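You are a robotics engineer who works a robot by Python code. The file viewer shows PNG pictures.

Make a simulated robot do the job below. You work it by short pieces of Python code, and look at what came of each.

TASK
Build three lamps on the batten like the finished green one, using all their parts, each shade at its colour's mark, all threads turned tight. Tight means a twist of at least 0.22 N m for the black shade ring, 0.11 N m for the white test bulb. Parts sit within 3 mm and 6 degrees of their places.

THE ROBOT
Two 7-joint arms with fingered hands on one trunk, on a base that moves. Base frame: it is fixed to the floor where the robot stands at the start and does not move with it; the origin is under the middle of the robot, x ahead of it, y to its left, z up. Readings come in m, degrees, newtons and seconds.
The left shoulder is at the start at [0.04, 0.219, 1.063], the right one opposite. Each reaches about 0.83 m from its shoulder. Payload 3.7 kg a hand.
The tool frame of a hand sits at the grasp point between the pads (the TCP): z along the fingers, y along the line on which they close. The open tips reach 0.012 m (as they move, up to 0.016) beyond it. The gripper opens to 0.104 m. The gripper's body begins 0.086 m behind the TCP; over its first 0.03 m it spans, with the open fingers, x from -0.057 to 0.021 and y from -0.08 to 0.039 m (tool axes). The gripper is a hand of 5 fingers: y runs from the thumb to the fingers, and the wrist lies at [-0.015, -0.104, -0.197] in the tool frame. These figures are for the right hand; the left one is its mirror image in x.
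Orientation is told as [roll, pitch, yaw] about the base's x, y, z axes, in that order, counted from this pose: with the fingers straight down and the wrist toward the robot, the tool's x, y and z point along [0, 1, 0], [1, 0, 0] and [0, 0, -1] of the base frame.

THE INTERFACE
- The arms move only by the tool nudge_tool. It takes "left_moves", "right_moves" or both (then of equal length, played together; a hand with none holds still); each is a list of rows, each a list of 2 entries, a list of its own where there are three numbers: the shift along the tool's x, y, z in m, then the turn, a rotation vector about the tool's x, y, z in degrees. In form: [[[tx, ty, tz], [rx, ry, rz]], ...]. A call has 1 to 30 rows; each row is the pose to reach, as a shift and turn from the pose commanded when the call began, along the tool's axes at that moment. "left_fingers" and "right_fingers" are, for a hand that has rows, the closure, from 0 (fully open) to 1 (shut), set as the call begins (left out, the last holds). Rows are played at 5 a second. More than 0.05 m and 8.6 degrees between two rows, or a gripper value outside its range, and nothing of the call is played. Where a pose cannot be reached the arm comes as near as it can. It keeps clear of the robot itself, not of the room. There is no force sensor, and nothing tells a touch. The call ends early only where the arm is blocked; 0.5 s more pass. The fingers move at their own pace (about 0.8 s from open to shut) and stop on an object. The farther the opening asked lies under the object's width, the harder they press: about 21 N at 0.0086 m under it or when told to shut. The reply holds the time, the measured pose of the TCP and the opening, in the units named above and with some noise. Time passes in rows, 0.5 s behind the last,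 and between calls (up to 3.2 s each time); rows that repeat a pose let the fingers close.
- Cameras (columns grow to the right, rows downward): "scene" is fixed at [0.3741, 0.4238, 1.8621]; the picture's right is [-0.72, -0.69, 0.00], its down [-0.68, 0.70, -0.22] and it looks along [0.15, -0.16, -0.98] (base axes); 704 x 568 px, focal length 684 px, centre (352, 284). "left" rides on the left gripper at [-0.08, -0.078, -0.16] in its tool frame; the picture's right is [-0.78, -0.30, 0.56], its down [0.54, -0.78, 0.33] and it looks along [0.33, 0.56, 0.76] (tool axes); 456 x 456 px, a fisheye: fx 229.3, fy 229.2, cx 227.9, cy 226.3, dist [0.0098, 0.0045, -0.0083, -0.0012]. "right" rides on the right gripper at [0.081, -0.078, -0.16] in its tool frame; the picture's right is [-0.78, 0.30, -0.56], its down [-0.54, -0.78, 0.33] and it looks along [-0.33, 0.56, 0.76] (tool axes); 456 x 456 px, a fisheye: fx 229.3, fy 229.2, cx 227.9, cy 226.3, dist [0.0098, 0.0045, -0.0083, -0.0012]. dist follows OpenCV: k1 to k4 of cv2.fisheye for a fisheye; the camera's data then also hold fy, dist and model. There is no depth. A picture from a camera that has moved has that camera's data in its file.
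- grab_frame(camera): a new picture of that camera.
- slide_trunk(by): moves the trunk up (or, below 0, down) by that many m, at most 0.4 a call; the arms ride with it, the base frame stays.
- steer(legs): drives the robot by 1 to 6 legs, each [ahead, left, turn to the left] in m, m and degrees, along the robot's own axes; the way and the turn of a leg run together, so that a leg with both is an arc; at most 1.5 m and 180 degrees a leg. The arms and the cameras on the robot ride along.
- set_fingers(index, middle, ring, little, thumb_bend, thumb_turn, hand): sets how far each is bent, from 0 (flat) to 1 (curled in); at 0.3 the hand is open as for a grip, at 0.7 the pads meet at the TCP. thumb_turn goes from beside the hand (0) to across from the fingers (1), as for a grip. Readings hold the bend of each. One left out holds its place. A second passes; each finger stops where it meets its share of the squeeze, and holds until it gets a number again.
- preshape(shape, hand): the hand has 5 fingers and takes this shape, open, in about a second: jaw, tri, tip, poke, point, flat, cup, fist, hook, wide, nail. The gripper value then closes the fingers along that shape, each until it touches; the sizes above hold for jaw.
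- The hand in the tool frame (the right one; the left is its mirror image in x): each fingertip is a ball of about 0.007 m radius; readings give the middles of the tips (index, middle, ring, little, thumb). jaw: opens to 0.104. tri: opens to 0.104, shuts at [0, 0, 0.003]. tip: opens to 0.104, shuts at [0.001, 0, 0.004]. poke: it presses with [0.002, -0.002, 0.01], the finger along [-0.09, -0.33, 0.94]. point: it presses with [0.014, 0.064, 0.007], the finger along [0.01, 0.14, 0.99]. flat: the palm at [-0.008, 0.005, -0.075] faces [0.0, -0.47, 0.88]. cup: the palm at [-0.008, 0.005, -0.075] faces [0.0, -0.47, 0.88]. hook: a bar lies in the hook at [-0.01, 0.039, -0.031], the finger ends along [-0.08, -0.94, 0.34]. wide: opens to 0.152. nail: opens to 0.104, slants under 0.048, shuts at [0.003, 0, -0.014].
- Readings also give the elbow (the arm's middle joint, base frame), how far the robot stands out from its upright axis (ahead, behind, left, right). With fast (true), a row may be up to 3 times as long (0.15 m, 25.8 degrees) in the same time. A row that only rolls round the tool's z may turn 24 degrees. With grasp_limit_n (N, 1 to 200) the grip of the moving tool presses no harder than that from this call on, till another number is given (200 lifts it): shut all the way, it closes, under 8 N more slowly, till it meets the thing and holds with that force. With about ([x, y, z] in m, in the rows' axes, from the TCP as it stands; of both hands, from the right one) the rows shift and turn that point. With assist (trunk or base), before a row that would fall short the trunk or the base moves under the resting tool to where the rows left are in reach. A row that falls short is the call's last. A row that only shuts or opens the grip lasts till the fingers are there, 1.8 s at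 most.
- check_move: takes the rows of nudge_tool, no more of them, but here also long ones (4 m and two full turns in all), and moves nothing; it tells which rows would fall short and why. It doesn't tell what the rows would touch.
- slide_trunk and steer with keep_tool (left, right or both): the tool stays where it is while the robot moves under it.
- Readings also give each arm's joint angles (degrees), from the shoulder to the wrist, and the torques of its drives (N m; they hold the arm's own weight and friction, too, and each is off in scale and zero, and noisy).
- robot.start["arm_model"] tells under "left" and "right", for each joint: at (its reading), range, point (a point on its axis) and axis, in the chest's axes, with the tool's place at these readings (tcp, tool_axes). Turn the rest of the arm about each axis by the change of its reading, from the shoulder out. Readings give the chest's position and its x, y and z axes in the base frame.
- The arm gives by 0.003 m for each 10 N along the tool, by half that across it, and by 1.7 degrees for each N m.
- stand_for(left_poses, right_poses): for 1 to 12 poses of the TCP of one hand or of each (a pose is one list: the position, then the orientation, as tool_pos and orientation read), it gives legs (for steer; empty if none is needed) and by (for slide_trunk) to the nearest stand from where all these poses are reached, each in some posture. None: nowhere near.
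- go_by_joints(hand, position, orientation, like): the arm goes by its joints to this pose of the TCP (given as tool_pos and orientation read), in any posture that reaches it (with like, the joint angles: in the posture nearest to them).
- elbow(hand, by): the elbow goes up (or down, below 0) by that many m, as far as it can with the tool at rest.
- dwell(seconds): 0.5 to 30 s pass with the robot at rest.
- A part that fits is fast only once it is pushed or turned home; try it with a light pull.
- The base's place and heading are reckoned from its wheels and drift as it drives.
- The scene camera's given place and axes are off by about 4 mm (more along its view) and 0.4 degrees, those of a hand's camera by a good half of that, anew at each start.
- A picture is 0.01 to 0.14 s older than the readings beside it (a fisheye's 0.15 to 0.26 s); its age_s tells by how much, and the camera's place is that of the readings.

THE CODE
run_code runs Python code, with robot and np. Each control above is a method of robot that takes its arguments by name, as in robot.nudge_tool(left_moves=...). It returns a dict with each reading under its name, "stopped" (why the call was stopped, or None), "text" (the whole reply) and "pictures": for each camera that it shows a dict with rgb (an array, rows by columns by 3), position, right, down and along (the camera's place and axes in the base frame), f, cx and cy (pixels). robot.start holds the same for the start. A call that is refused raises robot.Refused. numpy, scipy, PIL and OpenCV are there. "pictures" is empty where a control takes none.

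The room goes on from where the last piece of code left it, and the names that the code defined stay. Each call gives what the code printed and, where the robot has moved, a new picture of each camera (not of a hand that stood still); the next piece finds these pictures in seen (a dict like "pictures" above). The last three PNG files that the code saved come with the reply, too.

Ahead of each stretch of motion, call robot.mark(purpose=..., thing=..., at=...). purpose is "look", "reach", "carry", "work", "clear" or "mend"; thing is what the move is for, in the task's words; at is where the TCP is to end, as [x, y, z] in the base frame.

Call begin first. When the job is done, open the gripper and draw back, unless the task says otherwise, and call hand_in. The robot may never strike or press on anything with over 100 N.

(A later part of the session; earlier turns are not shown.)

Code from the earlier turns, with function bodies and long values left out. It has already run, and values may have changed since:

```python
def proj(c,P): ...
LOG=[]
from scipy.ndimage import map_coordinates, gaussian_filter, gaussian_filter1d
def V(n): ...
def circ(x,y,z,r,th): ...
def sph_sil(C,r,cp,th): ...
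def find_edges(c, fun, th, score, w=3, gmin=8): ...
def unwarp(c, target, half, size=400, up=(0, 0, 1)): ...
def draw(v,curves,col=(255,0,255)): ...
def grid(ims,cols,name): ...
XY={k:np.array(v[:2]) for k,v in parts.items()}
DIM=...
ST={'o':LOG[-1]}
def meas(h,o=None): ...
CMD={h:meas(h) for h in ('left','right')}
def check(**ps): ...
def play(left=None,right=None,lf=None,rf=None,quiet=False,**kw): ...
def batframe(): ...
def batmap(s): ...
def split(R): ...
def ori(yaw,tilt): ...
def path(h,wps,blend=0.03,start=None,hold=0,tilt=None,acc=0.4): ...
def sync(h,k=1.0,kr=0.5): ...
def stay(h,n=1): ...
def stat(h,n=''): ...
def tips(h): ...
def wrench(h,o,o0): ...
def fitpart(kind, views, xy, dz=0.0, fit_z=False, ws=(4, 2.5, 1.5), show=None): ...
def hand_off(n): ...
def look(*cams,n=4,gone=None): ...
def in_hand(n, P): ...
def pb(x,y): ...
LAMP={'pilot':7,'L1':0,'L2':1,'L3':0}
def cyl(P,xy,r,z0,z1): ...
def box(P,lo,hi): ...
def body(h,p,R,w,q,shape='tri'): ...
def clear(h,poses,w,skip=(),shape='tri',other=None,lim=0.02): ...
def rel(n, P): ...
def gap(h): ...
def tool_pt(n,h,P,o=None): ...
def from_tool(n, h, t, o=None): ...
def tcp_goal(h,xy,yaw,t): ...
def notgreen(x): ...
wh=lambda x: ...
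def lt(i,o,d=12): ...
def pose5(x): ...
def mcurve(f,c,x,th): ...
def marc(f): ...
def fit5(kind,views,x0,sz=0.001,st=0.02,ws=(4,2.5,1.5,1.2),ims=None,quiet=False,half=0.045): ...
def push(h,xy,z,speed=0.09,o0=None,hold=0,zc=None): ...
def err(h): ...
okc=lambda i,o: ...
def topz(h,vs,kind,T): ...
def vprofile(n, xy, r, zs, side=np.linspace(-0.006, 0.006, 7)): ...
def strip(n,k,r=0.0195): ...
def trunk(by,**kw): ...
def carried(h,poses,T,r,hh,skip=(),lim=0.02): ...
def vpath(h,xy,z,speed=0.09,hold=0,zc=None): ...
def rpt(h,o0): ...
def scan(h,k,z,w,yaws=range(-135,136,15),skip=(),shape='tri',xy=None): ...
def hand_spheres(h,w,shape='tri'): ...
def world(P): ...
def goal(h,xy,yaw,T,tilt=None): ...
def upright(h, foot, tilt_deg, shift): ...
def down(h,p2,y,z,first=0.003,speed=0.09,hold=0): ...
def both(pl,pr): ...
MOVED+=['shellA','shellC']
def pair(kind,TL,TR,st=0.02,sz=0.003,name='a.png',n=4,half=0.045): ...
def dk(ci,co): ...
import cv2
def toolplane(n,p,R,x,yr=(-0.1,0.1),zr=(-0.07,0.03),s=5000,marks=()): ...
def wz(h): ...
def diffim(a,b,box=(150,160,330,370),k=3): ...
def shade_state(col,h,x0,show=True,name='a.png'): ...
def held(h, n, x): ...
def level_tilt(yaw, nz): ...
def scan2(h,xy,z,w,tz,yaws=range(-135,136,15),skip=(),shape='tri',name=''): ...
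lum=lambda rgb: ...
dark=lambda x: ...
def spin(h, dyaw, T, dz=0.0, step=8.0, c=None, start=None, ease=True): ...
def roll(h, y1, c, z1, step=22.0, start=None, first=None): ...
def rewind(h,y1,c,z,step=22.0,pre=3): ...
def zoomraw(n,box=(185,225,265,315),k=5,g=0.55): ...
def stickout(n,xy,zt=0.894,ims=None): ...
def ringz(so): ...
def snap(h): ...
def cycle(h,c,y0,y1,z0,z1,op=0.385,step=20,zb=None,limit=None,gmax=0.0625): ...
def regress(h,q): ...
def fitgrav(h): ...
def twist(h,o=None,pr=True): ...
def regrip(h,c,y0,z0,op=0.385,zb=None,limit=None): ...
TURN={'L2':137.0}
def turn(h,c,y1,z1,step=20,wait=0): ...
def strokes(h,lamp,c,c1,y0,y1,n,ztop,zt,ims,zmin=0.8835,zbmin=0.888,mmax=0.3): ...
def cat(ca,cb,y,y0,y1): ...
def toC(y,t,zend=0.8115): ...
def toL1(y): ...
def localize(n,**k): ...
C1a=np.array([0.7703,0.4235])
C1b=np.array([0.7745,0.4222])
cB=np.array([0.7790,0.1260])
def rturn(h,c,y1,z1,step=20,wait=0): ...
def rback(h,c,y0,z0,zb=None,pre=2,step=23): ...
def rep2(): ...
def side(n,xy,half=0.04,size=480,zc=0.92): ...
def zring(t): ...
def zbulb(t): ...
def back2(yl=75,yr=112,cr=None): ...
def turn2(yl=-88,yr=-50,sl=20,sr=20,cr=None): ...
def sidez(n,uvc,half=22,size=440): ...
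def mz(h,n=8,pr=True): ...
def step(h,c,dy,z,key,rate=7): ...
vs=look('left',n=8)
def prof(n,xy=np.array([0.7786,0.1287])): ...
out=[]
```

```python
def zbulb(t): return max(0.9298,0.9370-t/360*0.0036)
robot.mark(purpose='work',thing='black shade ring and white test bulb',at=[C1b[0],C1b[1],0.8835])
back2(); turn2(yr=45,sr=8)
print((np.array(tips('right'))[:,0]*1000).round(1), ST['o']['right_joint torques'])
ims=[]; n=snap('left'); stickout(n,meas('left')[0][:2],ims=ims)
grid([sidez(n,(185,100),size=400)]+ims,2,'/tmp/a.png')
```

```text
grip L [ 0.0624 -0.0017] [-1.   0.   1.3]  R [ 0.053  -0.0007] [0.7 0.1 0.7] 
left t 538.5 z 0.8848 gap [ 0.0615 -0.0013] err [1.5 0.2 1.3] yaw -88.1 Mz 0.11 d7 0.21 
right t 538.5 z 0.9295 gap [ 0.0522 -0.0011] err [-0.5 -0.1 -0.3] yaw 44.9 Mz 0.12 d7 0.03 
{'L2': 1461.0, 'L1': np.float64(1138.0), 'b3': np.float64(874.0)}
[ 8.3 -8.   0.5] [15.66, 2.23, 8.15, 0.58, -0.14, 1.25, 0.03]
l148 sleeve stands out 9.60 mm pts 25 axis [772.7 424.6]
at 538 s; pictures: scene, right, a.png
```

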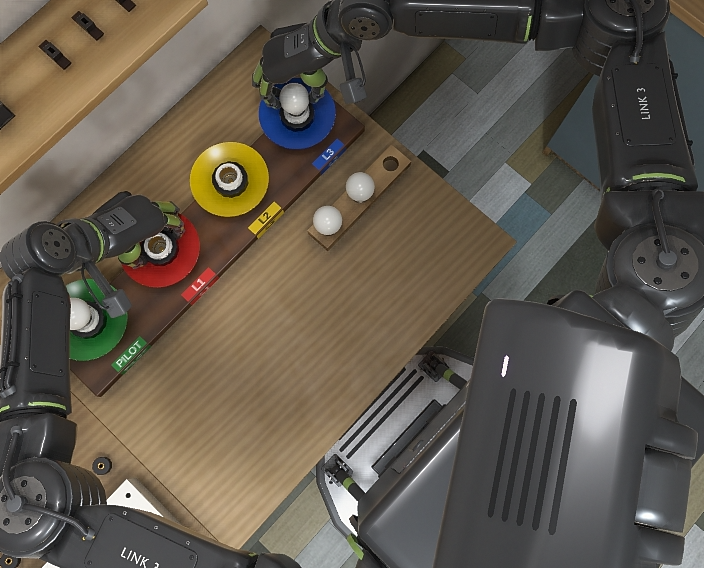

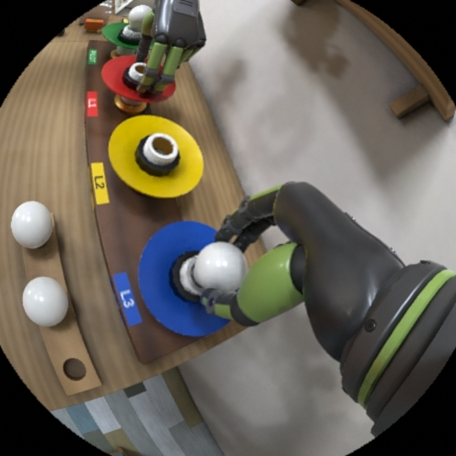

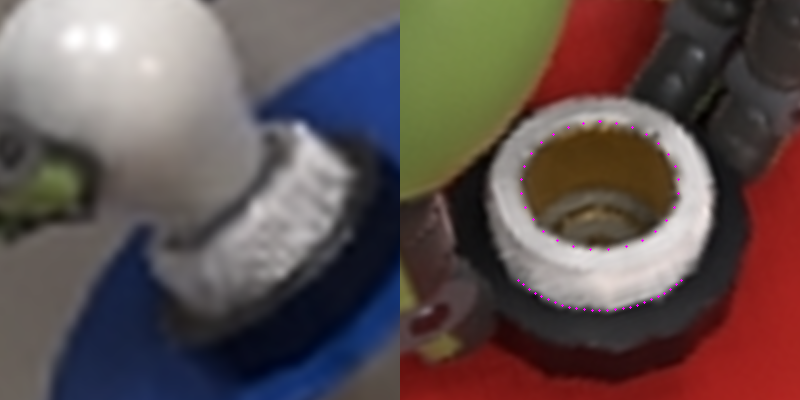

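```python
vs=look('left','right','scene',n=8)
def ballfit(views,xy,z=0.928,show=None,fitxy=True):
    x=np.r_[xy,z].astype(float); th=np.linspace(0,2*np.pi,72,endpoint=False); R=DIM['bu_r']
    for w in (3,2,1.2):
        ob=[]
        for n in views:
            c=V(n); cp=np.asarray(c['position'])
            P=sph_sil(x,R,cp,th); t=th[(P[:,2]-x[2])>-0.3*R*np.hypot(*(cp-x)[:2])/np.linalg.norm(cp-x)]
            e,nn,ok,ci,co=find_edges(c,lambda t:sph_sil(x,R,cp,t),t,lambda r:r.min(-1),w=w,gmin=6)
            ok&=(ci.min(1)>0.75*ci.max(1))&(ci.min(1)>co.min(1)+20)
            ob.append((c,cp,t[ok],e[ok],nn[ok]))
        res=lambda x:np.concatenate([((proj(c,sph_sil(x,R,cp,t))-e)*nn).sum(1) for c,cp,t,e,nn in ob])
        for it in range(5):
            r=res(x); J=np.stack([(res(x+1e-5*np.eye(3)[i])-r)/1e-5 for i in range(3)],1); wt=1/(1+(r/(0.3*w))**2)/0.4**2
            pr=np.diag(1/np.array([0.003,0.003,0.01] if fitxy else [1e-5,1e-5,0.01])**2); x=x-np.linalg.solve(J.T@(J*wt[:,None])+pr,J.T@(r*wt)+pr@(x-np.r_[xy,z]))
    print(views,(x*1000).round(2),'pts',[len(o[2]) for o in ob],'med %.2f'%np.median(np.abs(res(x))))
    if show is not None:
        for (c,cp,t,e,nn) in ob: show.append(draw(unwarp(c,x,0.04,400),[sph_sil(x,R,cp,t)]))
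    return x
X3=np.array([0.7786,0.1287]); sh=[]
ballfit(['l146','r146','s146'],X3,show=sh); ballfit(vs,X3,show=sh)
ballfit(['l146'],X3,fitxy=False); ballfit(vs[:1],X3,fitxy=False)
ballfit(['r146'],X3,fitxy=False); ballfit(vs[1:2],X3,fitxy=False)
grid(sh,3,'/tmp/a.png')
```

```text
l149 pts 15 med 0.29 dv [-1.4 -2.8  0.9  5.3 -3.7 -2.7]
   hand off [-0.  -3.1  1. ]
r149 pts 115 med 0.13 dv [  0.2   2.    0.   15.   -7.1 -24.4]
   hand off [-0.2 -2.  -0.6]
['l146', 'r146', 's146'] [779.05 128.5  928.08] pts [34, 34, 41] med 0.23
['l149', 'r149', 's149'] [778.89 128.65 926.82] pts [1, 42, 43] med 0.23
['l146'] [778.6 128.7 927.6] pts [34] med 0.15
['l149'] [778.6  128.7  933.09] pts [4] med 0.34
['r146'] [778.6  128.7  928.48] pts [34] med 0.14
['r149'] [778.6  128.7  926.96] pts [39] med 0.24
at 538 s; pictures: a.png
```

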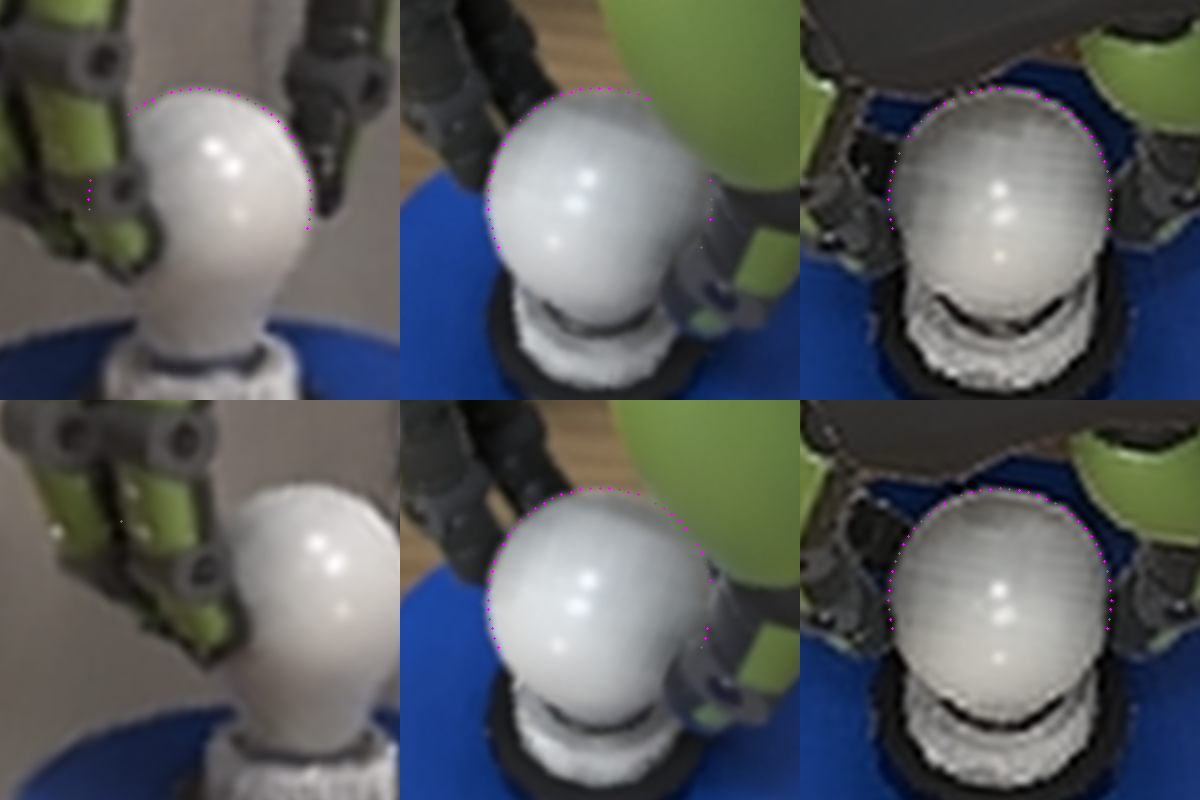

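```python
robot.mark(purpose='work',thing='white test bulb',at=[cB[0],cB[1],0.9295])
for i in range(3):
    m=step('right',cB,22 if i==0 else 15,0.9295,'b3',rate=7.5)
    if m>0.24 or abs(ST['o']['right_joint torques'][6])>0.2 or tips('right')[2][0]>0.0025: break
```

```text
b3 896.0 t 539.5 Mz 0.07 t7 0.04 yaw lag 0.20 err [ 0.2  0.  -0.6] tips x [ 8.3 -9.3 -1. ] gap [ 0.0528 -0.0007] 
b3 911.0 t 540.4 Mz 0.26 t7 0.09 yaw lag -0.00 err [ 0.6 -1.2  0.2] tips x [ 8.3 -9.3 -2.2] gap [ 0.054  -0.0013]
at 540 s; pictures: scene, right
```

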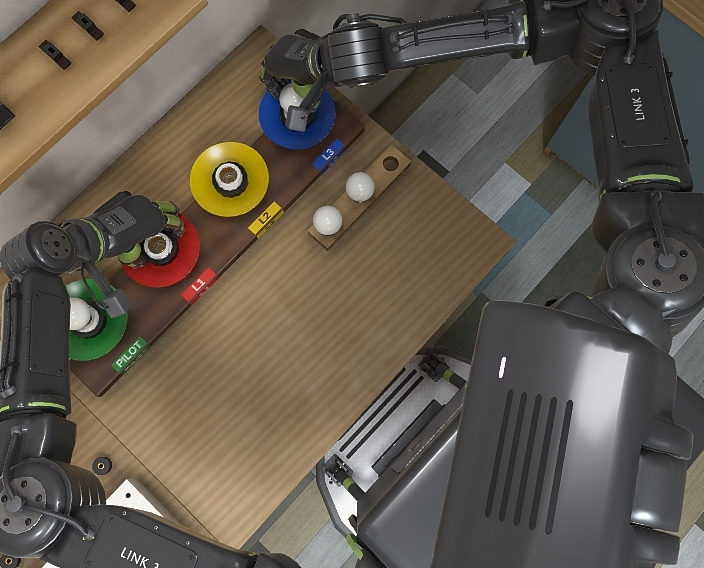

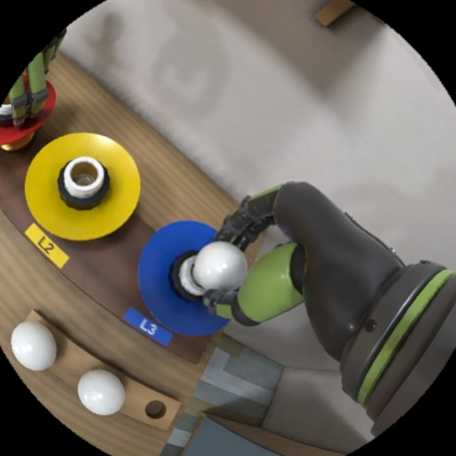

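```python
m=step('right',cB,10,0.9295,'b3',rate=5)
twist('right'); print(ST['o']['right_joint torques'])
```

```text
b3 921.0 t 541.1 Mz 0.47 t7 0.22 yaw lag 0.40 err [0.2 1.  0.9] tips x [ 9.7 -9.3  1.3] gap [ 0.0522 -0.0011] 
   t 541.1 yaw -2 F [ 0.5  2.7 -2.5] M [ 0.11 -0.13  0.47] sdMz 0.09 d7 -0.21
[15.17, 2.61, 7.23, -0.57, -0.94, -0.45, 0.22]
at 541 s; pictures: scene, right
```

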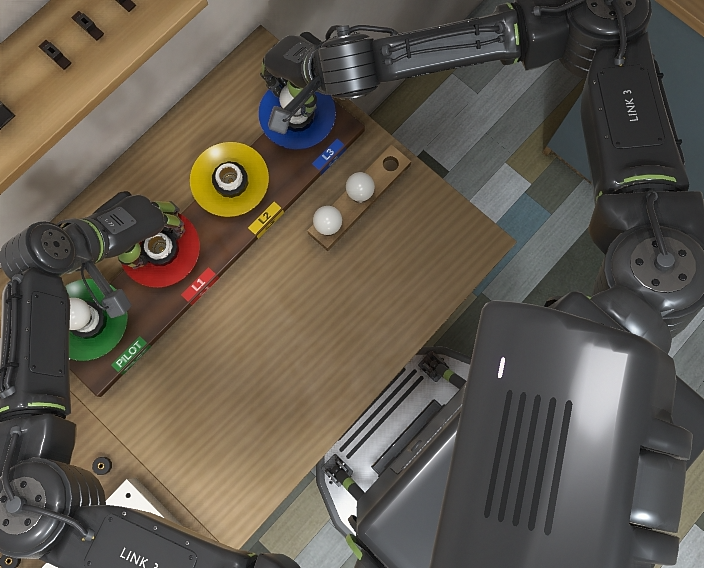

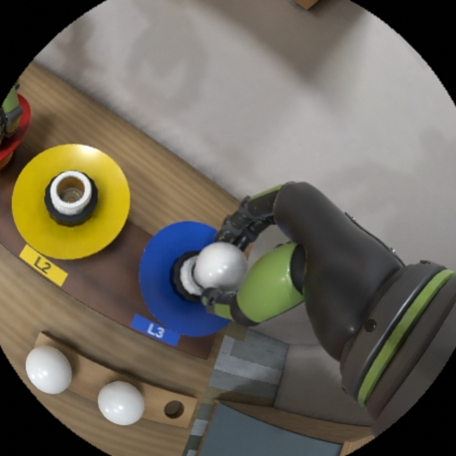

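```python
LAMP['L3']=7
vs=look('right','scene')
sh=[]
xB=fitpart('bulbB',vs,XY['bulbB'],show=sh); xA=fitpart('bulbA',vs,XY['bulbA'],show=sh); print(XY['bulbB'],XY['bulbA'],XY['bulbC'])
for o in LOG:
    p=o['right_tool_pos']
    if 440<o['time']<483 and p[0]<0.7 and p[2]<0.93: print(o['time'],p,o['right_orientation'],o['right_opening'])
scan2('right',np.array([0.772,0.4243]),0.935,0.06,0.15,yaws=range(-90,121,10),skip=('L1',),name='L1')
scan2('left',np.array([0.772,0.4243]),0.935,0.06,0.15,yaws=range(-120,91,10),skip=('L1',),name='L1')
scan2('right',np.array([0.7752,0.2767]),0.935,0.06,0.15,yaws=range(-90,121,10),skip=('L2',),name='L2')
grid(sh,4,'/tmp/a.png')
```

```text
r150 pts 20 med 0.15 dv [ 1.7  1.3  0.4 -1.   2.6 -4. ]
   hand off [-0.3 -2.2  0.2]
bulbB ['r150', 's150'] [628.5 142.4   0. ] pts 32 med 0.15
bulbA ['r150', 's150'] [626.7 216.2  -0. ] pts 29 med 0.07
[0.6283 0.1422] [0.6266 0.216 ] [0.63   0.0686]
440.8 [0.4615, 0.1266, 0.8058] [-0.2, -3.0, 75.0] 0.1402
442.1 [0.461, 0.1261, 0.8074] [-0.2, -2.8, 75.0] 0.1235
443.4 [0.4613, 0.1247, 0.8075] [-0.2, -2.2, 74.8] 0.1111
443.9 [0.4614, 0.125, 0.8075] [-0.2, -2.2, 74.9] 0.1111
449.3 [0.4592, 0.127, 0.8161] [-0.2, -3.0, 75.0] 0.1109
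465.0 [0.6271, 0.0674, 0.9098] [0.3, -0.1, 9.6] 0.1374
465.9 [0.6271, 0.0674, 0.9098] [0.3, -0.1, 9.5] 0.101
470.9 [0.6282, 0.0671, 0.8623] [0.3, -0.1, 10.0] 0.0596
472.2 [0.6282, 0.067, 0.8622] [0.3, -0.1, 10.0] 0.039
right L1 tz 0.15 -40:53(shelf,8) -30:72(shelf,11) -20:78(L2,11) -10:83(L2,12) 0:89(L2,13) 10:84(pilot,13) 20:79(pilot,13) 30:73(pilot,13) 40:69(pilot,14) 50:65(pilot,14) 60:55(shelf,14) 70:38(shelf,14) 80:20(shelf,14) 90:2(shelf,13) 100:-14(shelf,13) 110:-30(shelf,12)
left L1 tz 0.15 -120:-42(shelf,11) -110:-34(shelf,12) -100:-19(shelf,13) -90:-1(shelf,13) -80:16(shelf,14) -70:34(shelf,14) -60:51(shelf,14) -50:65(L2,14) -40:68(L2,14) -30:73(L2,14) -20:78(L2,14) -10:83(L2,14) 0:80(pilot,14) 10:77(pilot,14) 20:76(pilot,14) 30:73(pilot,14) 40:56(shelf,14) 50:38(shelf,9) 60:21(shelf,7) 70:9(shelf,5) 80:4(shelf,5) 90:4(shelf,4)
right L2 tz 0.15 -90:4(shelf,5) -80:4(shelf,5) -70:7(shelf,6) -60:17(shelf,6) -50:33(shelf,9) -40:52(shelf,14) -30:71(shelf,14) -20:76(L3,14) -10:77(L3,14) 0:80(L3,14) 10:84(L1,14) 20:79(L1,14) 30:74(L1,14) 40:69(L1,14) 50:66(L1,14) 60:55(shelf,14) 70:38(shelf,14) 80:20(shelf,14) 90:2(shelf,13) 100:-14(shelf,13) 110:-30(shelf,13) 120:-41(shelf,13)
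at 541 s; pictures: a.png
```

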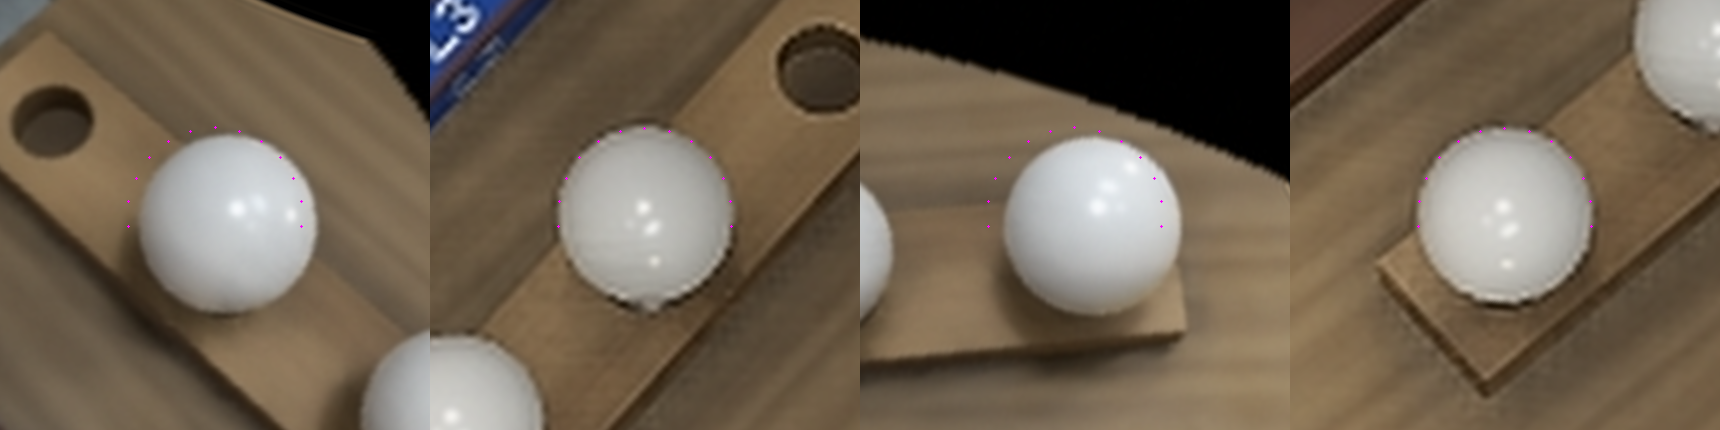

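```python
pB=XY['bulbB']-np.array([0.0018,0.0016])
pr=stay('right',2)+path('right',[(cB[0],cB[1],0.992,-2,0.6,0.018),(pB[0]+0.02,pB[1],0.975,5,1.0,0.05),(pB[0],pB[1],0.915,8,0.6,0.02),(pB[0],pB[1],0.8635,8,0.3)])
z0=zring(TURN['L1']); pl=rback('left',C1a,75,z0,zb=max(z0,0.888))
print(len(pl),len(pr))
print(np.array([p for p,R in pr]).round(3).tolist())
clear('right',pr,0.06,other=both(pl,pr)['left'],lim=0.04); print(check(**both(pl,pr)))
clear('right',pr[8:-3],0.06,other=both(pl,pr)['left'],lim=0.04)
```

```text
12 15
[[0.779, 0.126, 0.93], [0.779, 0.126, 0.93], [0.779, 0.126, 0.938], [0.779, 0.126, 0.96], [0.776, 0.126, 0.986], [0.739, 0.13, 0.987], [0.698, 0.135, 0.982], [0.661, 0.139, 0.972], [0.639, 0.141, 0.952], [0.631, 0.141, 0.928], [0.627, 0.141, 0.909], [0.627, 0.141, 0.894], [0.627, 0.141, 0.882], [0.627, 0.141, 0.869], [0.627, 0.141, 0.864]]
right 15 rows; near: {'rack': (35, 14, 0), 'bulbB': (7, 14, 0), 'L3': (8, 0, 19)} ik 0.0 q [64, 60, -95, 129, 26, -64, 76]
every row is in reach
left fingertips at the last pose, as now bent (base frame): [[0.786, 0.451, 0.88], [0.768, 0.453, 0.88], [0.744, 0.426, 0.949], [0.732, 0.427, 0.954], [0.762, 0.392, 0.882]]
right fingertips at the last pose, as now bent (base frame): [[0.649, 0.153, 0.86], [0.653, 0.136, 0.86], [0.626, 0.116, 0.929], [0.626, 0.104, 0.934], [0.6, 0.138, 0.86]]
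right 4 rows; near: {'bulbB': (18, 3, 0)} ik 0.0 q [68, 62, -92, 132, 31, -67, 74]
at 541 s; pictures: scene
```

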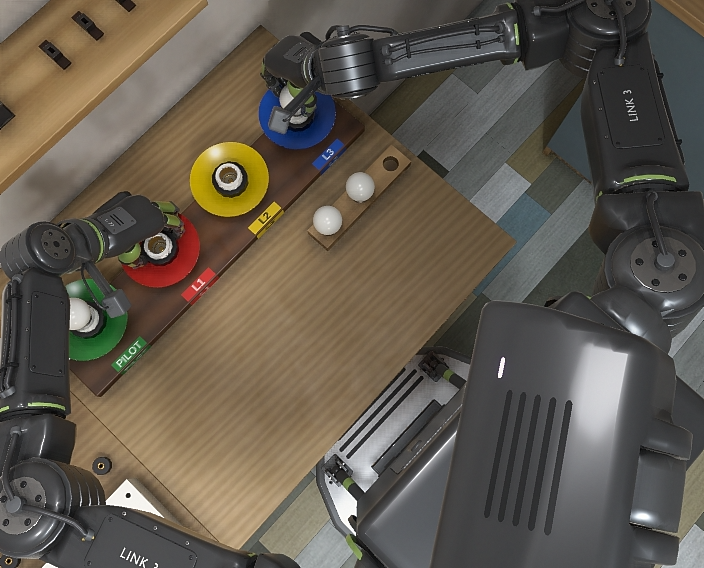

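```python
robot.mark(purpose='reach',thing='white test bulb',at=[pB[0],pB[1],0.8635])
play(left=pl,right=pr,lf=0.39,rf=0.42)
n=snap('right'); print(tool_pt(n,'right',np.r_[XY['bulbB'],0.860]))
vs=look('right','scene'); sh=[]
x=fitpart('bulbB',vs,XY['bulbB'],show=sh); print(tool_pt(vs[0],'right',np.r_[x[:2],0.860]), tips('right'))
grid(sh,2,'/tmp/a.png')
```

```text
t 545.5 rows 15 left [0.7694, 0.4242, 0.8853] yaw 75.1 lean [-0.1 -0.2] err [-0.9  0.7  1.8] open 0.0622 q [80, 6, -99, 66, 59, -104, 136] tq [13.18, 0.7, 4.02, 0.6, -0.27, -0.69, -0.05] chest z 1.2104
t 545.5 rows 15 right [0.6269, 0.1398, 0.8646] yaw 7.8 lean [-0.   0.3] err [ 0.4 -0.8  1.1] open 0.0616 q [63, 61, -93, 128, 26, -64, 76] tq [9.94, 2.78, 5.51, 1.96, -0.64, 0.21, -0.05] chest z 1.2104
[0.0022 0.0017 0.0046]
r152 pts 67 med 0.08 dv [-1.3  0.2 -0.7  1.4  0.   0.5]
   hand off [-1.1  1.  -0.3]
bulbB ['r152', 's152'] [628.2 142.4   0. ] pts 7 med 0.07
[0.0011 0.0023 0.0044] [[0.0095, 0.038, 0.0043], [-0.0077, 0.0378, 0.0043], [0.0003, -0.0377, 0.0024]]
at 545 s; pictures: scene, right, left, a.png
```

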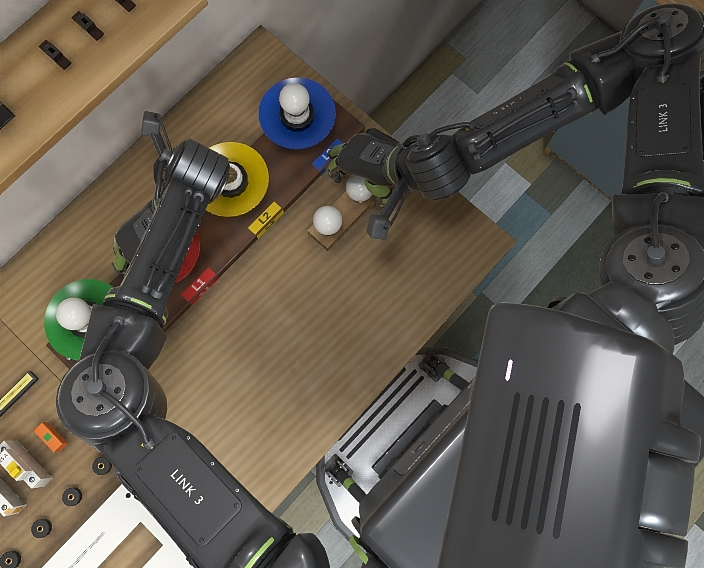

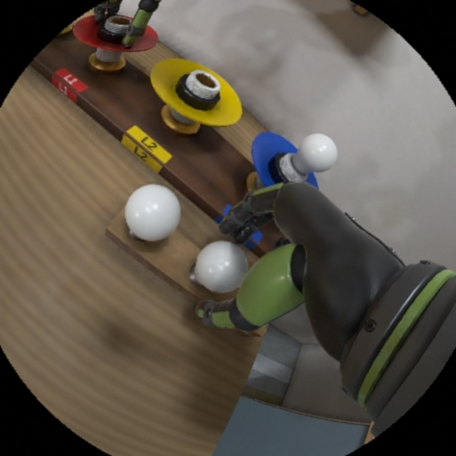

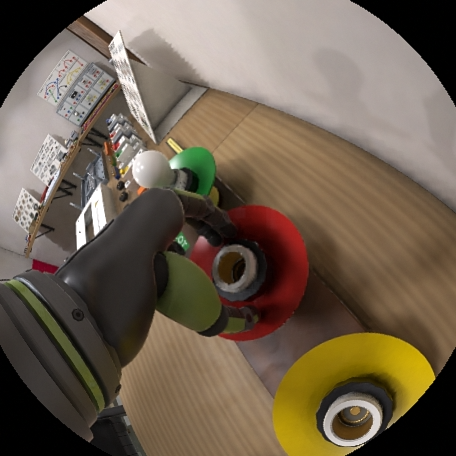

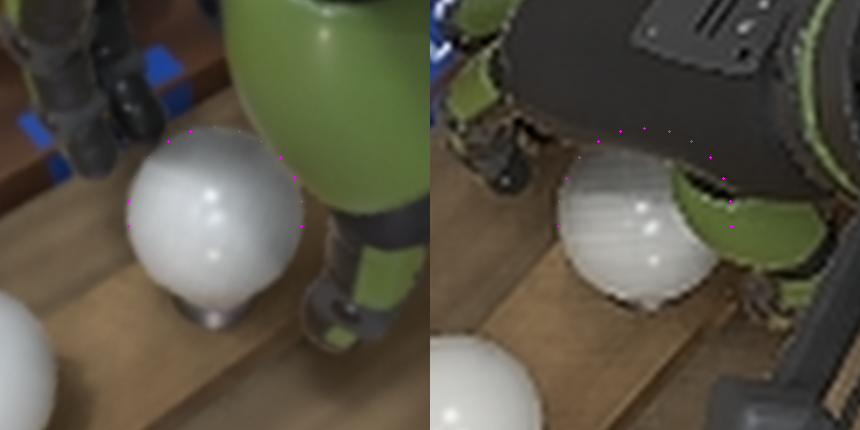

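```python
p,R=CMD['right']; q=(p+R@np.array([0.0005,0.002,0.0006]),R)
play(left=stay('left',5),right=[q]*5,lf=1.0,rf=1.0,quiet=True); rep2()
vs=look('right'); sh=[]
x=fitpart('bulbB',vs,XY['bulbB'],show=sh); print(tool_pt(vs[0],'right',np.r_[x[:2],0.860]), tips('right'))
grid(sh,1,'/tmp/a.png')
```

```text
left t 547.0 z 0.8834 gap [ 0.0596 -0.0014] err [-0.9 -0.3 -0.1] yaw 75.1 Mz 0.23 d7 0.01 
right t 547.0 z 0.863 gap [ 0.0526 -0.0023] err [-0.6  0.5  0.1] yaw 7.8 Mz 0.00 d7 0.02 
r153 pts 60 med 0.11 dv [-0.3 -0.4  0.5  0.2  2.1  0.3]
   hand off [ 0.5  0.3 -0.4]
Traceback (most recent call last):
  File "code220", line 4, in <module>
    x=fitpart('bulbB',vs,XY['bulbB'],show=sh); print(tool_pt(vs[0],'right',np.r_[x[:2],0.860]), tips('right'))
  File "code26", line 22, in fitpart
    r=res(x); J=np.stack([(res(x+1e-5*np.eye(3)[i])-r)/1e-5 for i in range(3)],1); wt=1/(1+(r/(0.3*w))**2)/0.6**2
  File "code26", line 20, in res
    def res(x): return np.concatenate([((proj(c,cv(f,c,x,th))-e)*nn).sum(1) for n,c,f,th,e,nn in ob])
                       ~~~~~~~~~~~~~~^^^^^^^^^^^^^^^^^^^^^^^^^^^^^^^^^^^^^^^^^^^^^^^^^^^^^^^^^^^^^^^^
ValueError: need at least one array to concatenate
at 547 s; pictures: scene, right, left
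```

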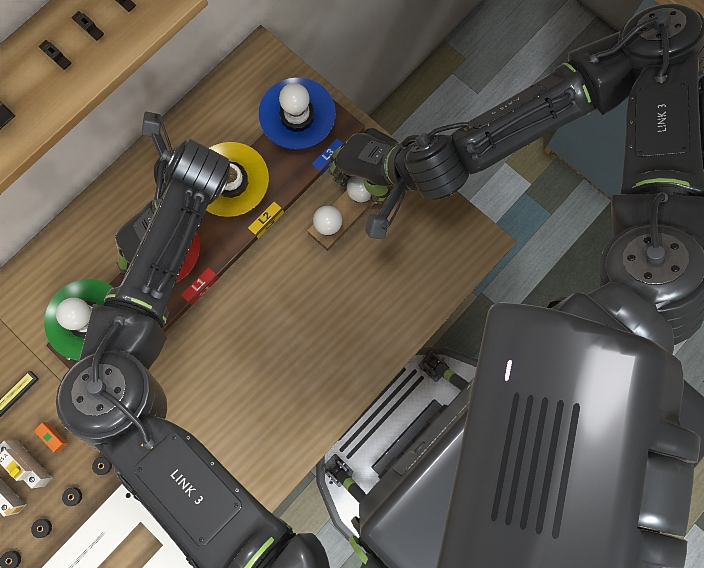

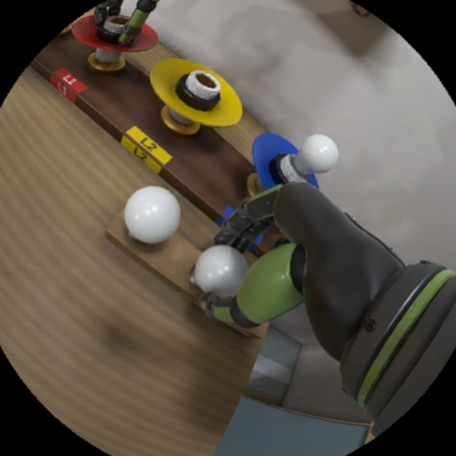

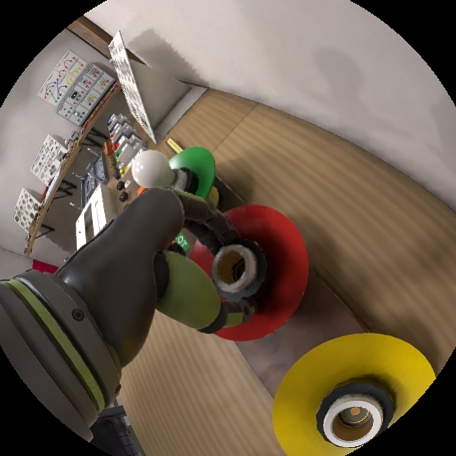

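```python
robot.mark(purpose='work',thing='black shade ring',at=[C1b[0],C1b[1],0.8835])
ims=[]
m=turn('left',C1b,-88,0.8835,step=20); TURN['L1']+=163
stickout(snap('left'),meas('left')[0][:2],ims=ims)
if m<0.35:
    pl=rback('left',cat(C1a,C1b,82,75,-88),82,0.8835,zb=0.888)
    clear('left',pl,0.065,skip=('L1',),lim=0.05)
grid(ims,1,'/tmp/a.png')
```

```text
t 549.8 gap [ 0.0594 -0.0012] err [ 0.4 -0.9 -0.7] yaw -88.4 tq [1.42, -1.09, 0.15] tips x [-0.0085  0.0088  0.0014] 
   t 549.8 yaw -88 F [ 5.4 -2.9 -4.2] M [ 0.19 -0.11  0.12] sdMz 0.10 d7 -0.16
l154 sleeve stands out 11.17 mm pts 25 axis [773.3 424.2]
left 12 rows; near: {'shelf': (24, 0, 15), 'pilot': (32, 11, 4), 'L2': (32, 0, 4)} ik 0.0 q [75, 4, -91, 61, 53, -109, 137]
at 550 s; pictures: scene, left, a.png
```

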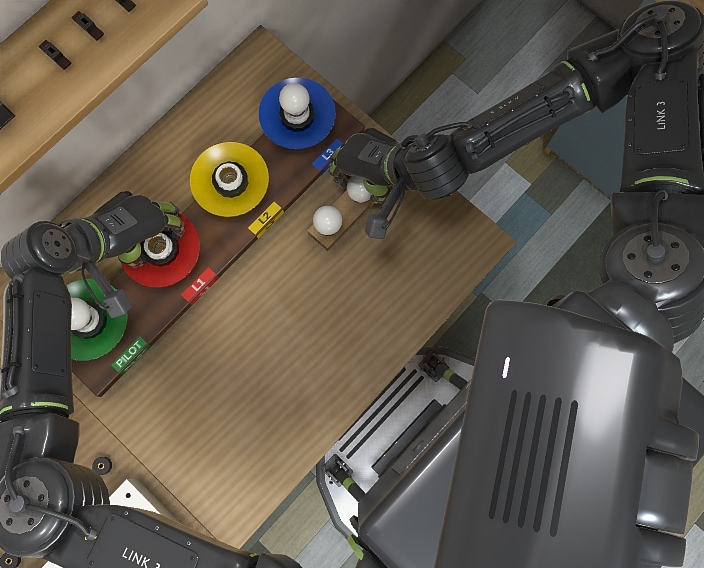

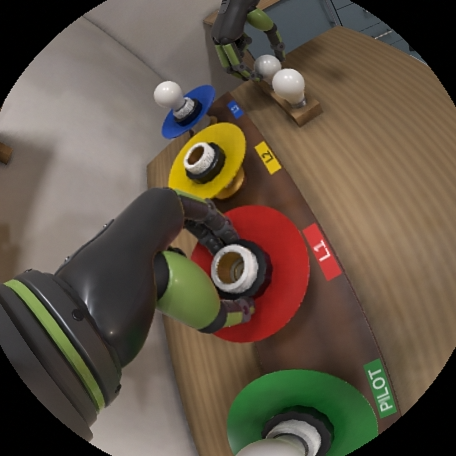

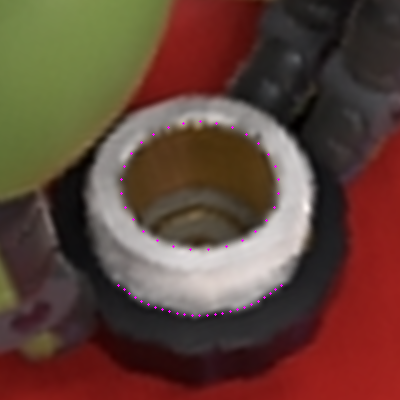

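```python
print(check(left=pl)[:60])
play(left=pl,lf=0.39,quiet=True); play(left=stay('left'),lf=1.0,quiet=True); g=gap('left')[0]; print(gap('left'),err('left'))
m=turn('left',cat(C1a,C1b,-33,75,-88),-33,0.8835,step=20,wait=2 if g>0.0625 else 0); TURN['L1']+=115
while m<0.42 and split(CMD['left'][1])[0]>-75 and np.abs(err('left')[:2]).max()<0.004:
    y=split(CMD['left'][1])[0]-18
    m=step('left',cat(C1a,C1b,y,75,-88),18,0.8835,'L1',rate=8)
ims=[]; stickout(snap('left'),meas('left')[0][:2],ims=ims); grid(ims,1,'/tmp/a.png')
```

```text
every row is in reach
left fingertips at the last pose, as n
(np.float64(0.065), np.float64(-0.0011000000000000003)) [-0.0013 -0.0009  0.0008]
t 555.9 gap [ 0.0606 -0.0017] err [1.1 1.4 1.2] yaw -33.4 tq [0.77, 1.29, 0.12] tips x [-0.0087  0.0101  0.0008] 
   t 555.9 yaw -33 F [ 8.9 -0.3 -6.2] M [ 0.37 -0.3   0.36] sdMz 0.09 d7 -0.13
L1 1434.0 t 557.2 Mz -0.09 t7 0.27 yaw lag -0.50 err [2.1 0.8 0.1] tips x [-8.7  9.   0.8] gap [ 0.0608 -0.0016] 
L1 1452.0 t 558.1 Mz 0.43 t7 0.05 yaw lag 0.00 err [1.5 1.  0.4] tips x [-8.7  9.  -0.7] gap [ 0.0612 -0.0017] 
l155 sleeve stands out 11.86 mm pts 25 axis [772.2 423. ]
at 558 s; pictures: scene, left, a.png
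```

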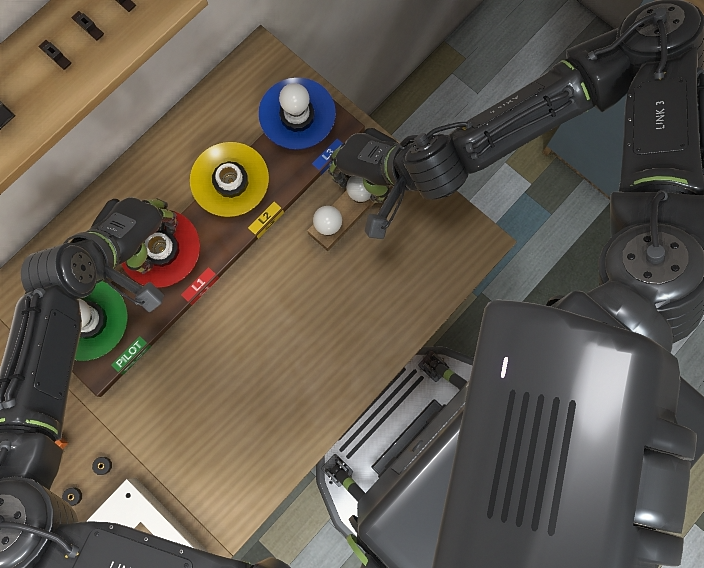

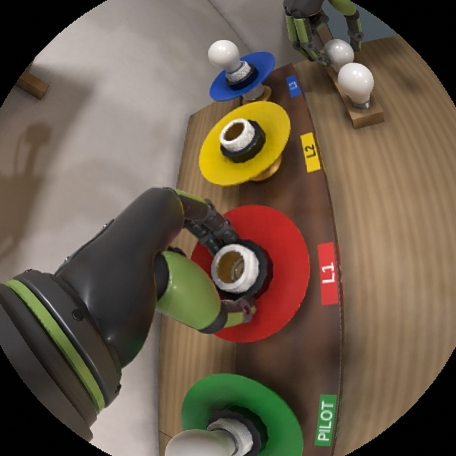

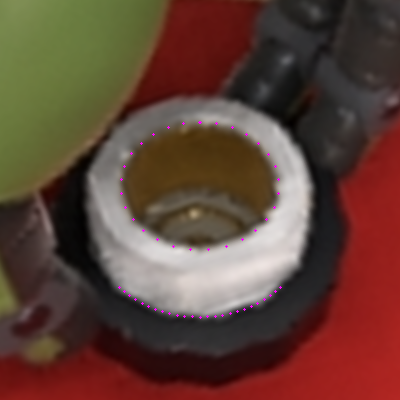

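```python
y=split(CMD['left'][1])[0]-12
m=step('left',cat(C1a,C1b,y,75,-88),12,0.8835,'L1',rate=6); twist('left'); print(ST['o']['left_joint torques'],ST['o']['left_joint angles'])
for o in LOG[-8:]: print(o['time'],o['left_orientation'],o['left_joint torques'])
```

```text
L1 1464.0 t 559.1 Mz 0.63 t7 -0.1 yaw lag 0.40 err [ 3.6 -0.8  0.2] tips x [-8.7  9.5 -2.6] gap [ 0.0605 -0.002 ] 
   t 559.1 yaw -81 F [ 7.5 -3.5 -5.6] M [ 0.27 -0.26  0.63] sdMz 0.10 d7 0.09
[14.03, 1.21, 5.35, 2.18, 1.52, -1.61, -0.1] [80.1, 29.8, -98.1, 68.5, 117.9, -48.6, -56.8]
547.0 [-0.1, -0.2, 75.1] [14.53, 0.07, 4.47, 0.96, -0.52, -0.45, 0.01]
549.8 [0.6, -0.1, -88.4] [14.26, 2.46, 5.26, 1.64, 1.42, -1.09, 0.15]
552.9 [-0.2, -0.2, 82.1] [12.98, 1.23, 3.48, 0.31, -0.26, -0.58, -0.14]
553.6 [-0.1, -0.3, 82.0] [14.26, 0.24, 3.78, 0.15, -0.53, -0.89, 0.01]
555.9 [0.3, -0.6, -33.4] [13.23, -1.46, 5.75, 2.25, 0.77, 1.29, 0.12]
557.2 [0.6, -0.7, -51.5] [13.79, 0.1, 6.01, 2.08, 0.93, 0.7, 0.27]
558.1 [0.7, -0.4, -69.0] [13.67, 1.02, 5.66, 1.99, 1.43, -0.89, 0.05]
559.1 [0.7, -0.5, -80.6] [14.03, 1.21, 5.35, 2.18, 1.52, -1.61, -0.1]
at 559 s; pictures: scene, left
```

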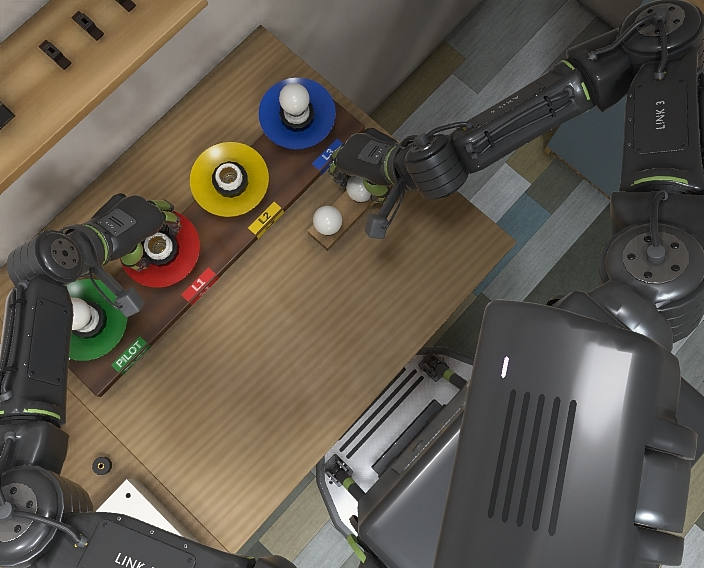

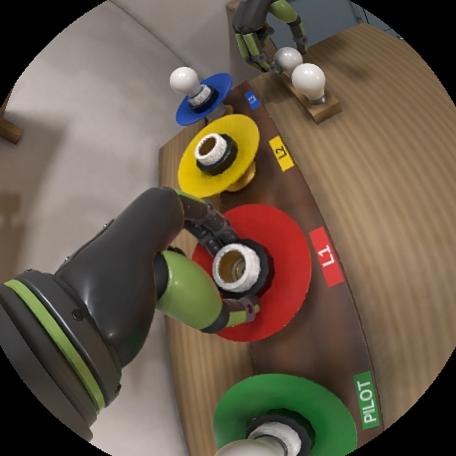

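```python
LAMP['L1']=6
p,R=CMD['left']; a=(np.r_[p[:2],0.888],R); y=split(R)[0]
PARK=(0.55,0.56,1.0,-40)
pl=[a,a]+path('left',[(p[0],p[1],0.96,y,0.6,0.035),(*PARK,0.9)],start=a)
C2=np.array([0.7752,0.2767])+(cB-np.array([0.7786,0.1287])); print(C2)
for o in LOG:
    if 365<o['time']<440 and o['right_tool_pos'][0]>0.76 and o['right_opening']<0.05 and o['right_tool_pos'][2]<0.9: print(o['time'],o['right_tool_pos'],o['right_orientation'][2],end='; ')
for o in LOG:
    if 365<o['time']<483 and o['left_tool_pos'][0]>0.76 and o['left_tool_pos'][1]<0.3 and o['left_opening']<0.05 and o['left_tool_pos'][2]<0.9: print('L',o['time'],o['left_tool_pos'],o['left_orientation'][2],end='; ')
q=CMD['right'][0]
pr=path('right',[(q[0],q[1],0.90,8,0.25,0.004),(q[0],q[1],0.975,12,0.7,0.05),(C2[0],C2[1],0.975,68,0.9,0.012),(C2[0],C2[1],0.962,70,0.3)])
print(len(pl),len(pr)); print(np.array([p for p,R in pr]).round(3).tolist())
B=both(pl,pr)
clear('left',B['left'],0.065,other=B['right'],lim=0.06); clear('right',B['right'],0.045,other=B['left'],skip=('bulbB',),lim=0.06); print(check(**B)[:100])
# later strokes of the right hand on L2 and L1 against the parked left
for c,ya,yb in ((C2,76,-52),(np.array([0.7724,0.4216]),76,-42)):
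    ps=[(np.r_[c,0.937],ori(y,np.zeros(3))) for y in np.linspace(ya,yb,10)]
    clear('right',ps,0.06,other=[pl[-1]],lim=0.1)
```

```text
[0.7756 0.274 ]
L 372.6 [0.7766, 0.2773, 0.8996] 44.6; L 373.9 [0.7761, 0.2775, 0.8903] 44.9; L 378.2 [0.7754, 0.2727, 0.8893] -91.8; L 382.5 [0.7737, 0.277, 0.8898] 55.8; L 384.9 [0.7778, 0.2756, 0.8899] -93.0; L 389.9 [0.7733, 0.2762, 0.8893] 56.0; L 392.4 [0.777, 0.2754, 0.8898] -93.2; L 397.2 [0.7734, 0.2765, 0.8886] 56.1; L 399.8 [0.7773, 0.2751, 0.8869] -93.1; L 404.1 [0.7736, 0.2749, 0.8862] 56.1; L 406.5 [0.7778, 0.2749, 0.8875] -93.3; L 411.0 [0.7732, 0.2757, 0.8856] 55.9; L 413.6 [0.7789, 0.2736, 0.885] -93.3; L 417.6 [0.773, 0.2777, 0.8849] 55.9; L 420.1 [0.7792, 0.2733, 0.8844] -93.0; L 426.6 [0.7781, 0.2747, 0.8835] -93.0; L 432.9 [0.7786, 0.2744, 0.8838] -92.9; L 436.5 [0.7746, 0.2757, 0.8835] 56.1; L 438.7 [0.7777, 0.2758, 0.8833] -40.3; L 439.8 [0.7786, 0.2761, 0.882] -57.8; L 440.8 [0.7802, 0.2746, 0.8829] -75.5; L 442.1 [0.7792, 0.2752, 0.8833] -75.5; L 443.4 [0.7788, 0.2752, 0.8834] -75.3; L 443.9 [0.7787, 0.2751, 0.8834] -75.3; 14 16
[[0.628, 0.141, 0.87], [0.628, 0.141, 0.881], [0.628, 0.141, 0.892], [0.628, 0.141, 0.906], [0.628, 0.141, 0.934], [0.633, 0.145, 0.964], [0.648, 0.159, 0.975], [0.666, 0.175, 0.975], [0.684, 0.192, 0.975], [0.702, 0.208, 0.975], [0.72, 0.224, 0.975], [0.738, 0.24, 0.975], [0.756, 0.256, 0.975], [0.77, 0.269, 0.975], [0.776, 0.274, 0.968], [0.776, 0.274, 0.962]]
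left 16 rows; near: {'shelf': (15, 4, 15), 'batten': (56, 0, 0), 'pilot': (38, 0, 18), 'L1': (-5, 0, 0), 'L2': (33, 0, 1)} ik 6.8 q [91, 87, -95, 141, 77, -52, 18]
right 16 rows; near: {'shelf': (38, 15, 15), 'batten': (56, 0, 3), 'rack': (40, 0, 0), 'bulbA': (40, 0, 0), 'L2': (56, 15, 0), 'L3': (34, 0, 5)} ik 0.0 q [81, 31, -86, 79, 99, -54, -28]
every row is in reach
left fingertips at the last pose, as now bent (base frame): [[0.567, 0.535, 0.
right 10 rows; near: {'shelf': (27, 0, 15), 'L1': (65, 0, 0), 'L2': (34, 0, 0), 'L3': (64, 0, 19)} ik 0.0 q [90, 8, -105, 77, 62, -96, 124]
right 10 rows; near: {'shelf': (27, 0, 15), 'pilot': (65, 0, 0), 'L1': (33, 0, 0), 'L2': (64, 0, 19), 'other arm': (71, 5, 23)} ik 0.0 q [89, -17, -107, 53, 65, -91, 114]
at 559 s; pictures: scene
```

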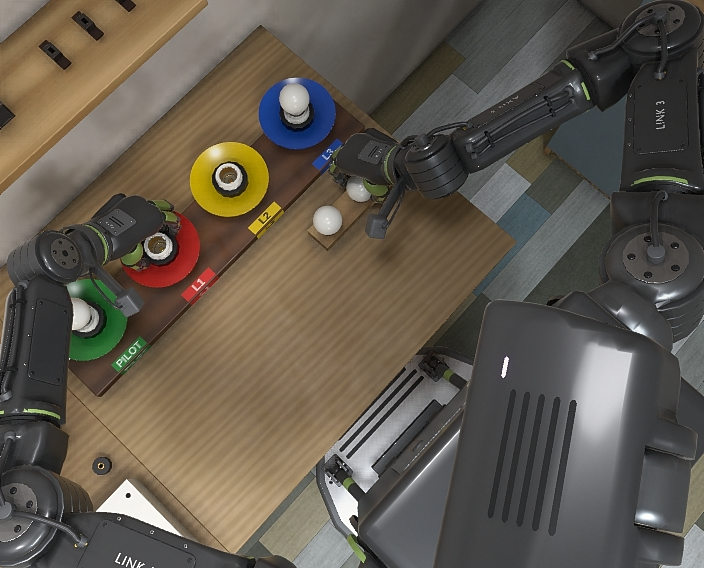

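```python
PARK=(0.60,0.61,0.98,-45)
pl=[a,a]+path('left',[(p[0],p[1],0.90,y+6,0.6,0.005),(p[0]-0.003,p[1],0.955,-62,0.6,0.03),(0.66,0.46,0.98,-52,0.9,0.06),(*PARK,0.9)],start=a)
B=both(pl,pr); print(len(pl),np.array([p for p,R in pl]).round(3).tolist())
clear('left',B['left'],0.065,other=B['right'],lim=0.06); clear('left',B['left'][3:],0.065,other=B['right'][3:],lim=0.06); clear('right',B['right'],0.045,other=B['left'],skip=('bulbB',),lim=0.06); t=check(**B); print(t[:60])
for c,ya,yb in ((np.array([0.7724,0.4216]),76,-42),):
    ps=[(np.r_[c,0.937],ori(y,np.zeros(3))) for y in np.linspace(ya,yb,10)]
    clear('right',ps,0.06,other=[pl[-1]],lim=0.13)
```

```text
15 [[0.774, 0.422, 0.888], [0.774, 0.422, 0.888], [0.774, 0.422, 0.891], [0.774, 0.422, 0.9], [0.773, 0.422, 0.92], [0.772, 0.422, 0.94], [0.753, 0.428, 0.959], [0.717, 0.441, 0.967], [0.681, 0.457, 0.975], [0.654, 0.485, 0.979], [0.636, 0.52, 0.98], [0.621, 0.557, 0.98], [0.61, 0.586, 0.98], [0.602, 0.604, 0.98], [0.6, 0.61, 0.98]]
left 16 rows; near: {'shelf': (33, 0, 15), 'batten': (56, 0, 0), 'pilot': (38, 0, 18), 'L1': (-5, 0, 0), 'L2': (33, 0, 1)} ik 0.0 q [115, 86, -124, 127, 90, -45, -7]
left 13 rows; near: {'shelf': (35, 0, 15), 'pilot': (45, 0, 19), 'L1': (7, 0, 0), 'L2': (39, 0, 1)} ik 0.0 q [115, 86, -124, 127, 90, -45, -7]
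right 16 rows; near: {'shelf': (38, 15, 15), 'batten': (56, 0, 3), 'rack': (40, 0, 0), 'bulbA': (40, 0, 0), 'L2': (56, 15, 0), 'L3': (34, 0, 5)} ik 0.0 q [81, 31, -86, 79, 99, -54, -28]
every row is in reach
left fingertips at the last pose, as n
right 10 rows; near: {'wall': (124, 1, 9), 'shelf': (27, 0, 15), 'batten': (105, 0, 0), 'pilot': (65, 0, 0), 'L1': (33, 0, 0), 'L2': (64, 0, 19), 'other arm': (74, 6, 23)} ik 0.0 q [89, -17, -107, 53, 65, -91, 114]
at 559 s; pictures: scene
```

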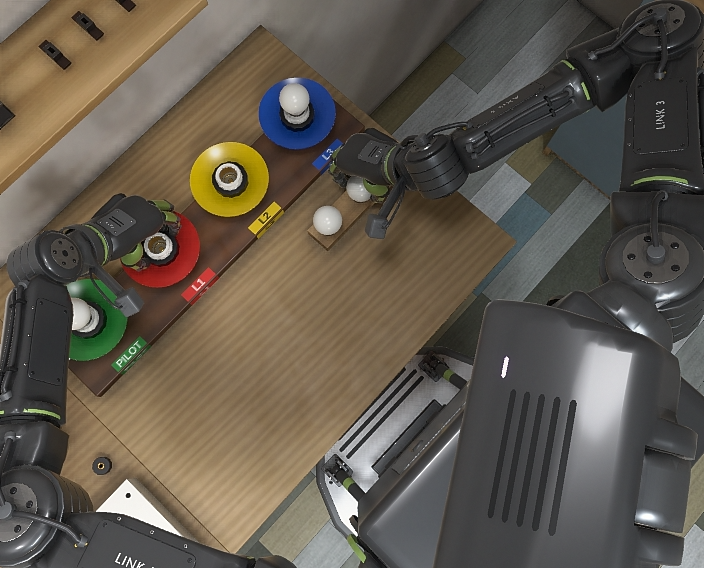

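```python
robot.mark(purpose='carry',thing='white test bulb',at=[C2[0],C2[1],0.962])
play(left=pl,right=pr,lf=0.38)
MOVED.append('bulbB') if isinstance(MOVED,list) else MOVED.add('bulbB')
oR=ST['o']; print(gap('right'))
vs=look('right','left','scene'); sh=[]
X2=np.array([0.7752,0.2767])
x=ballfit(vs,X2,0.959,show=sh); print(tool_pt(vs[0],'right',x))
grid([draw(unwarp(V(n),np.r_[X2,0.92],0.07,500),[circ(*X2,0.894,0.0135,np.linspace(0,6.28,30))]) for n in vs],3,'/tmp/a.png'); grid(sh,3,'/tmp/b.png')
```

```text
t 563.3 rows 16 left [0.6001, 0.6104, 0.9805] yaw -45.0 lean [-0.2 -0.1] err [0.1 0.4 0.5] open 0.0652 q [113, 85, -121, 126, 90, -45, -6] tq [5.99, -4.16, 4.93, 0.68, 0.1, 0.77, 0.05] chest z 1.2099
t 563.3 rows 16 right [0.7752, 0.2752, 0.9627] yaw 70.0 lean [-0.1 -0.1] err [-0.4  1.2  0.7] open 0.0366 q [80, 31, -84, 79, 98, -55, -28] tq [16.2, 0.47, 6.76, 0.88, 0.24, 0.87, 0.05] chest z 1.2099
(np.float64(0.052250000000000005), np.float64(-0.0019749999999999993))
r156 pts 130 med 0.15 dv [ 0.2 -3.   2.8  2.   3.8 -0. ]
   hand off [ 0.9  3.9 -1. ]
l156 pts 85 med 0.13 dv [-1.   0.8 -1.2 -0.4  0.5 -2.6]
   hand off [-0.1  1.2  1.2]
['r156', 'l156', 's156'] [775.99 276.34 959.53] pts [34, 30, 26] med 0.21
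[-0.0005 -0.0032  0.0026]
at 563 s; pictures: scene, right, left, a.png, b.png
```

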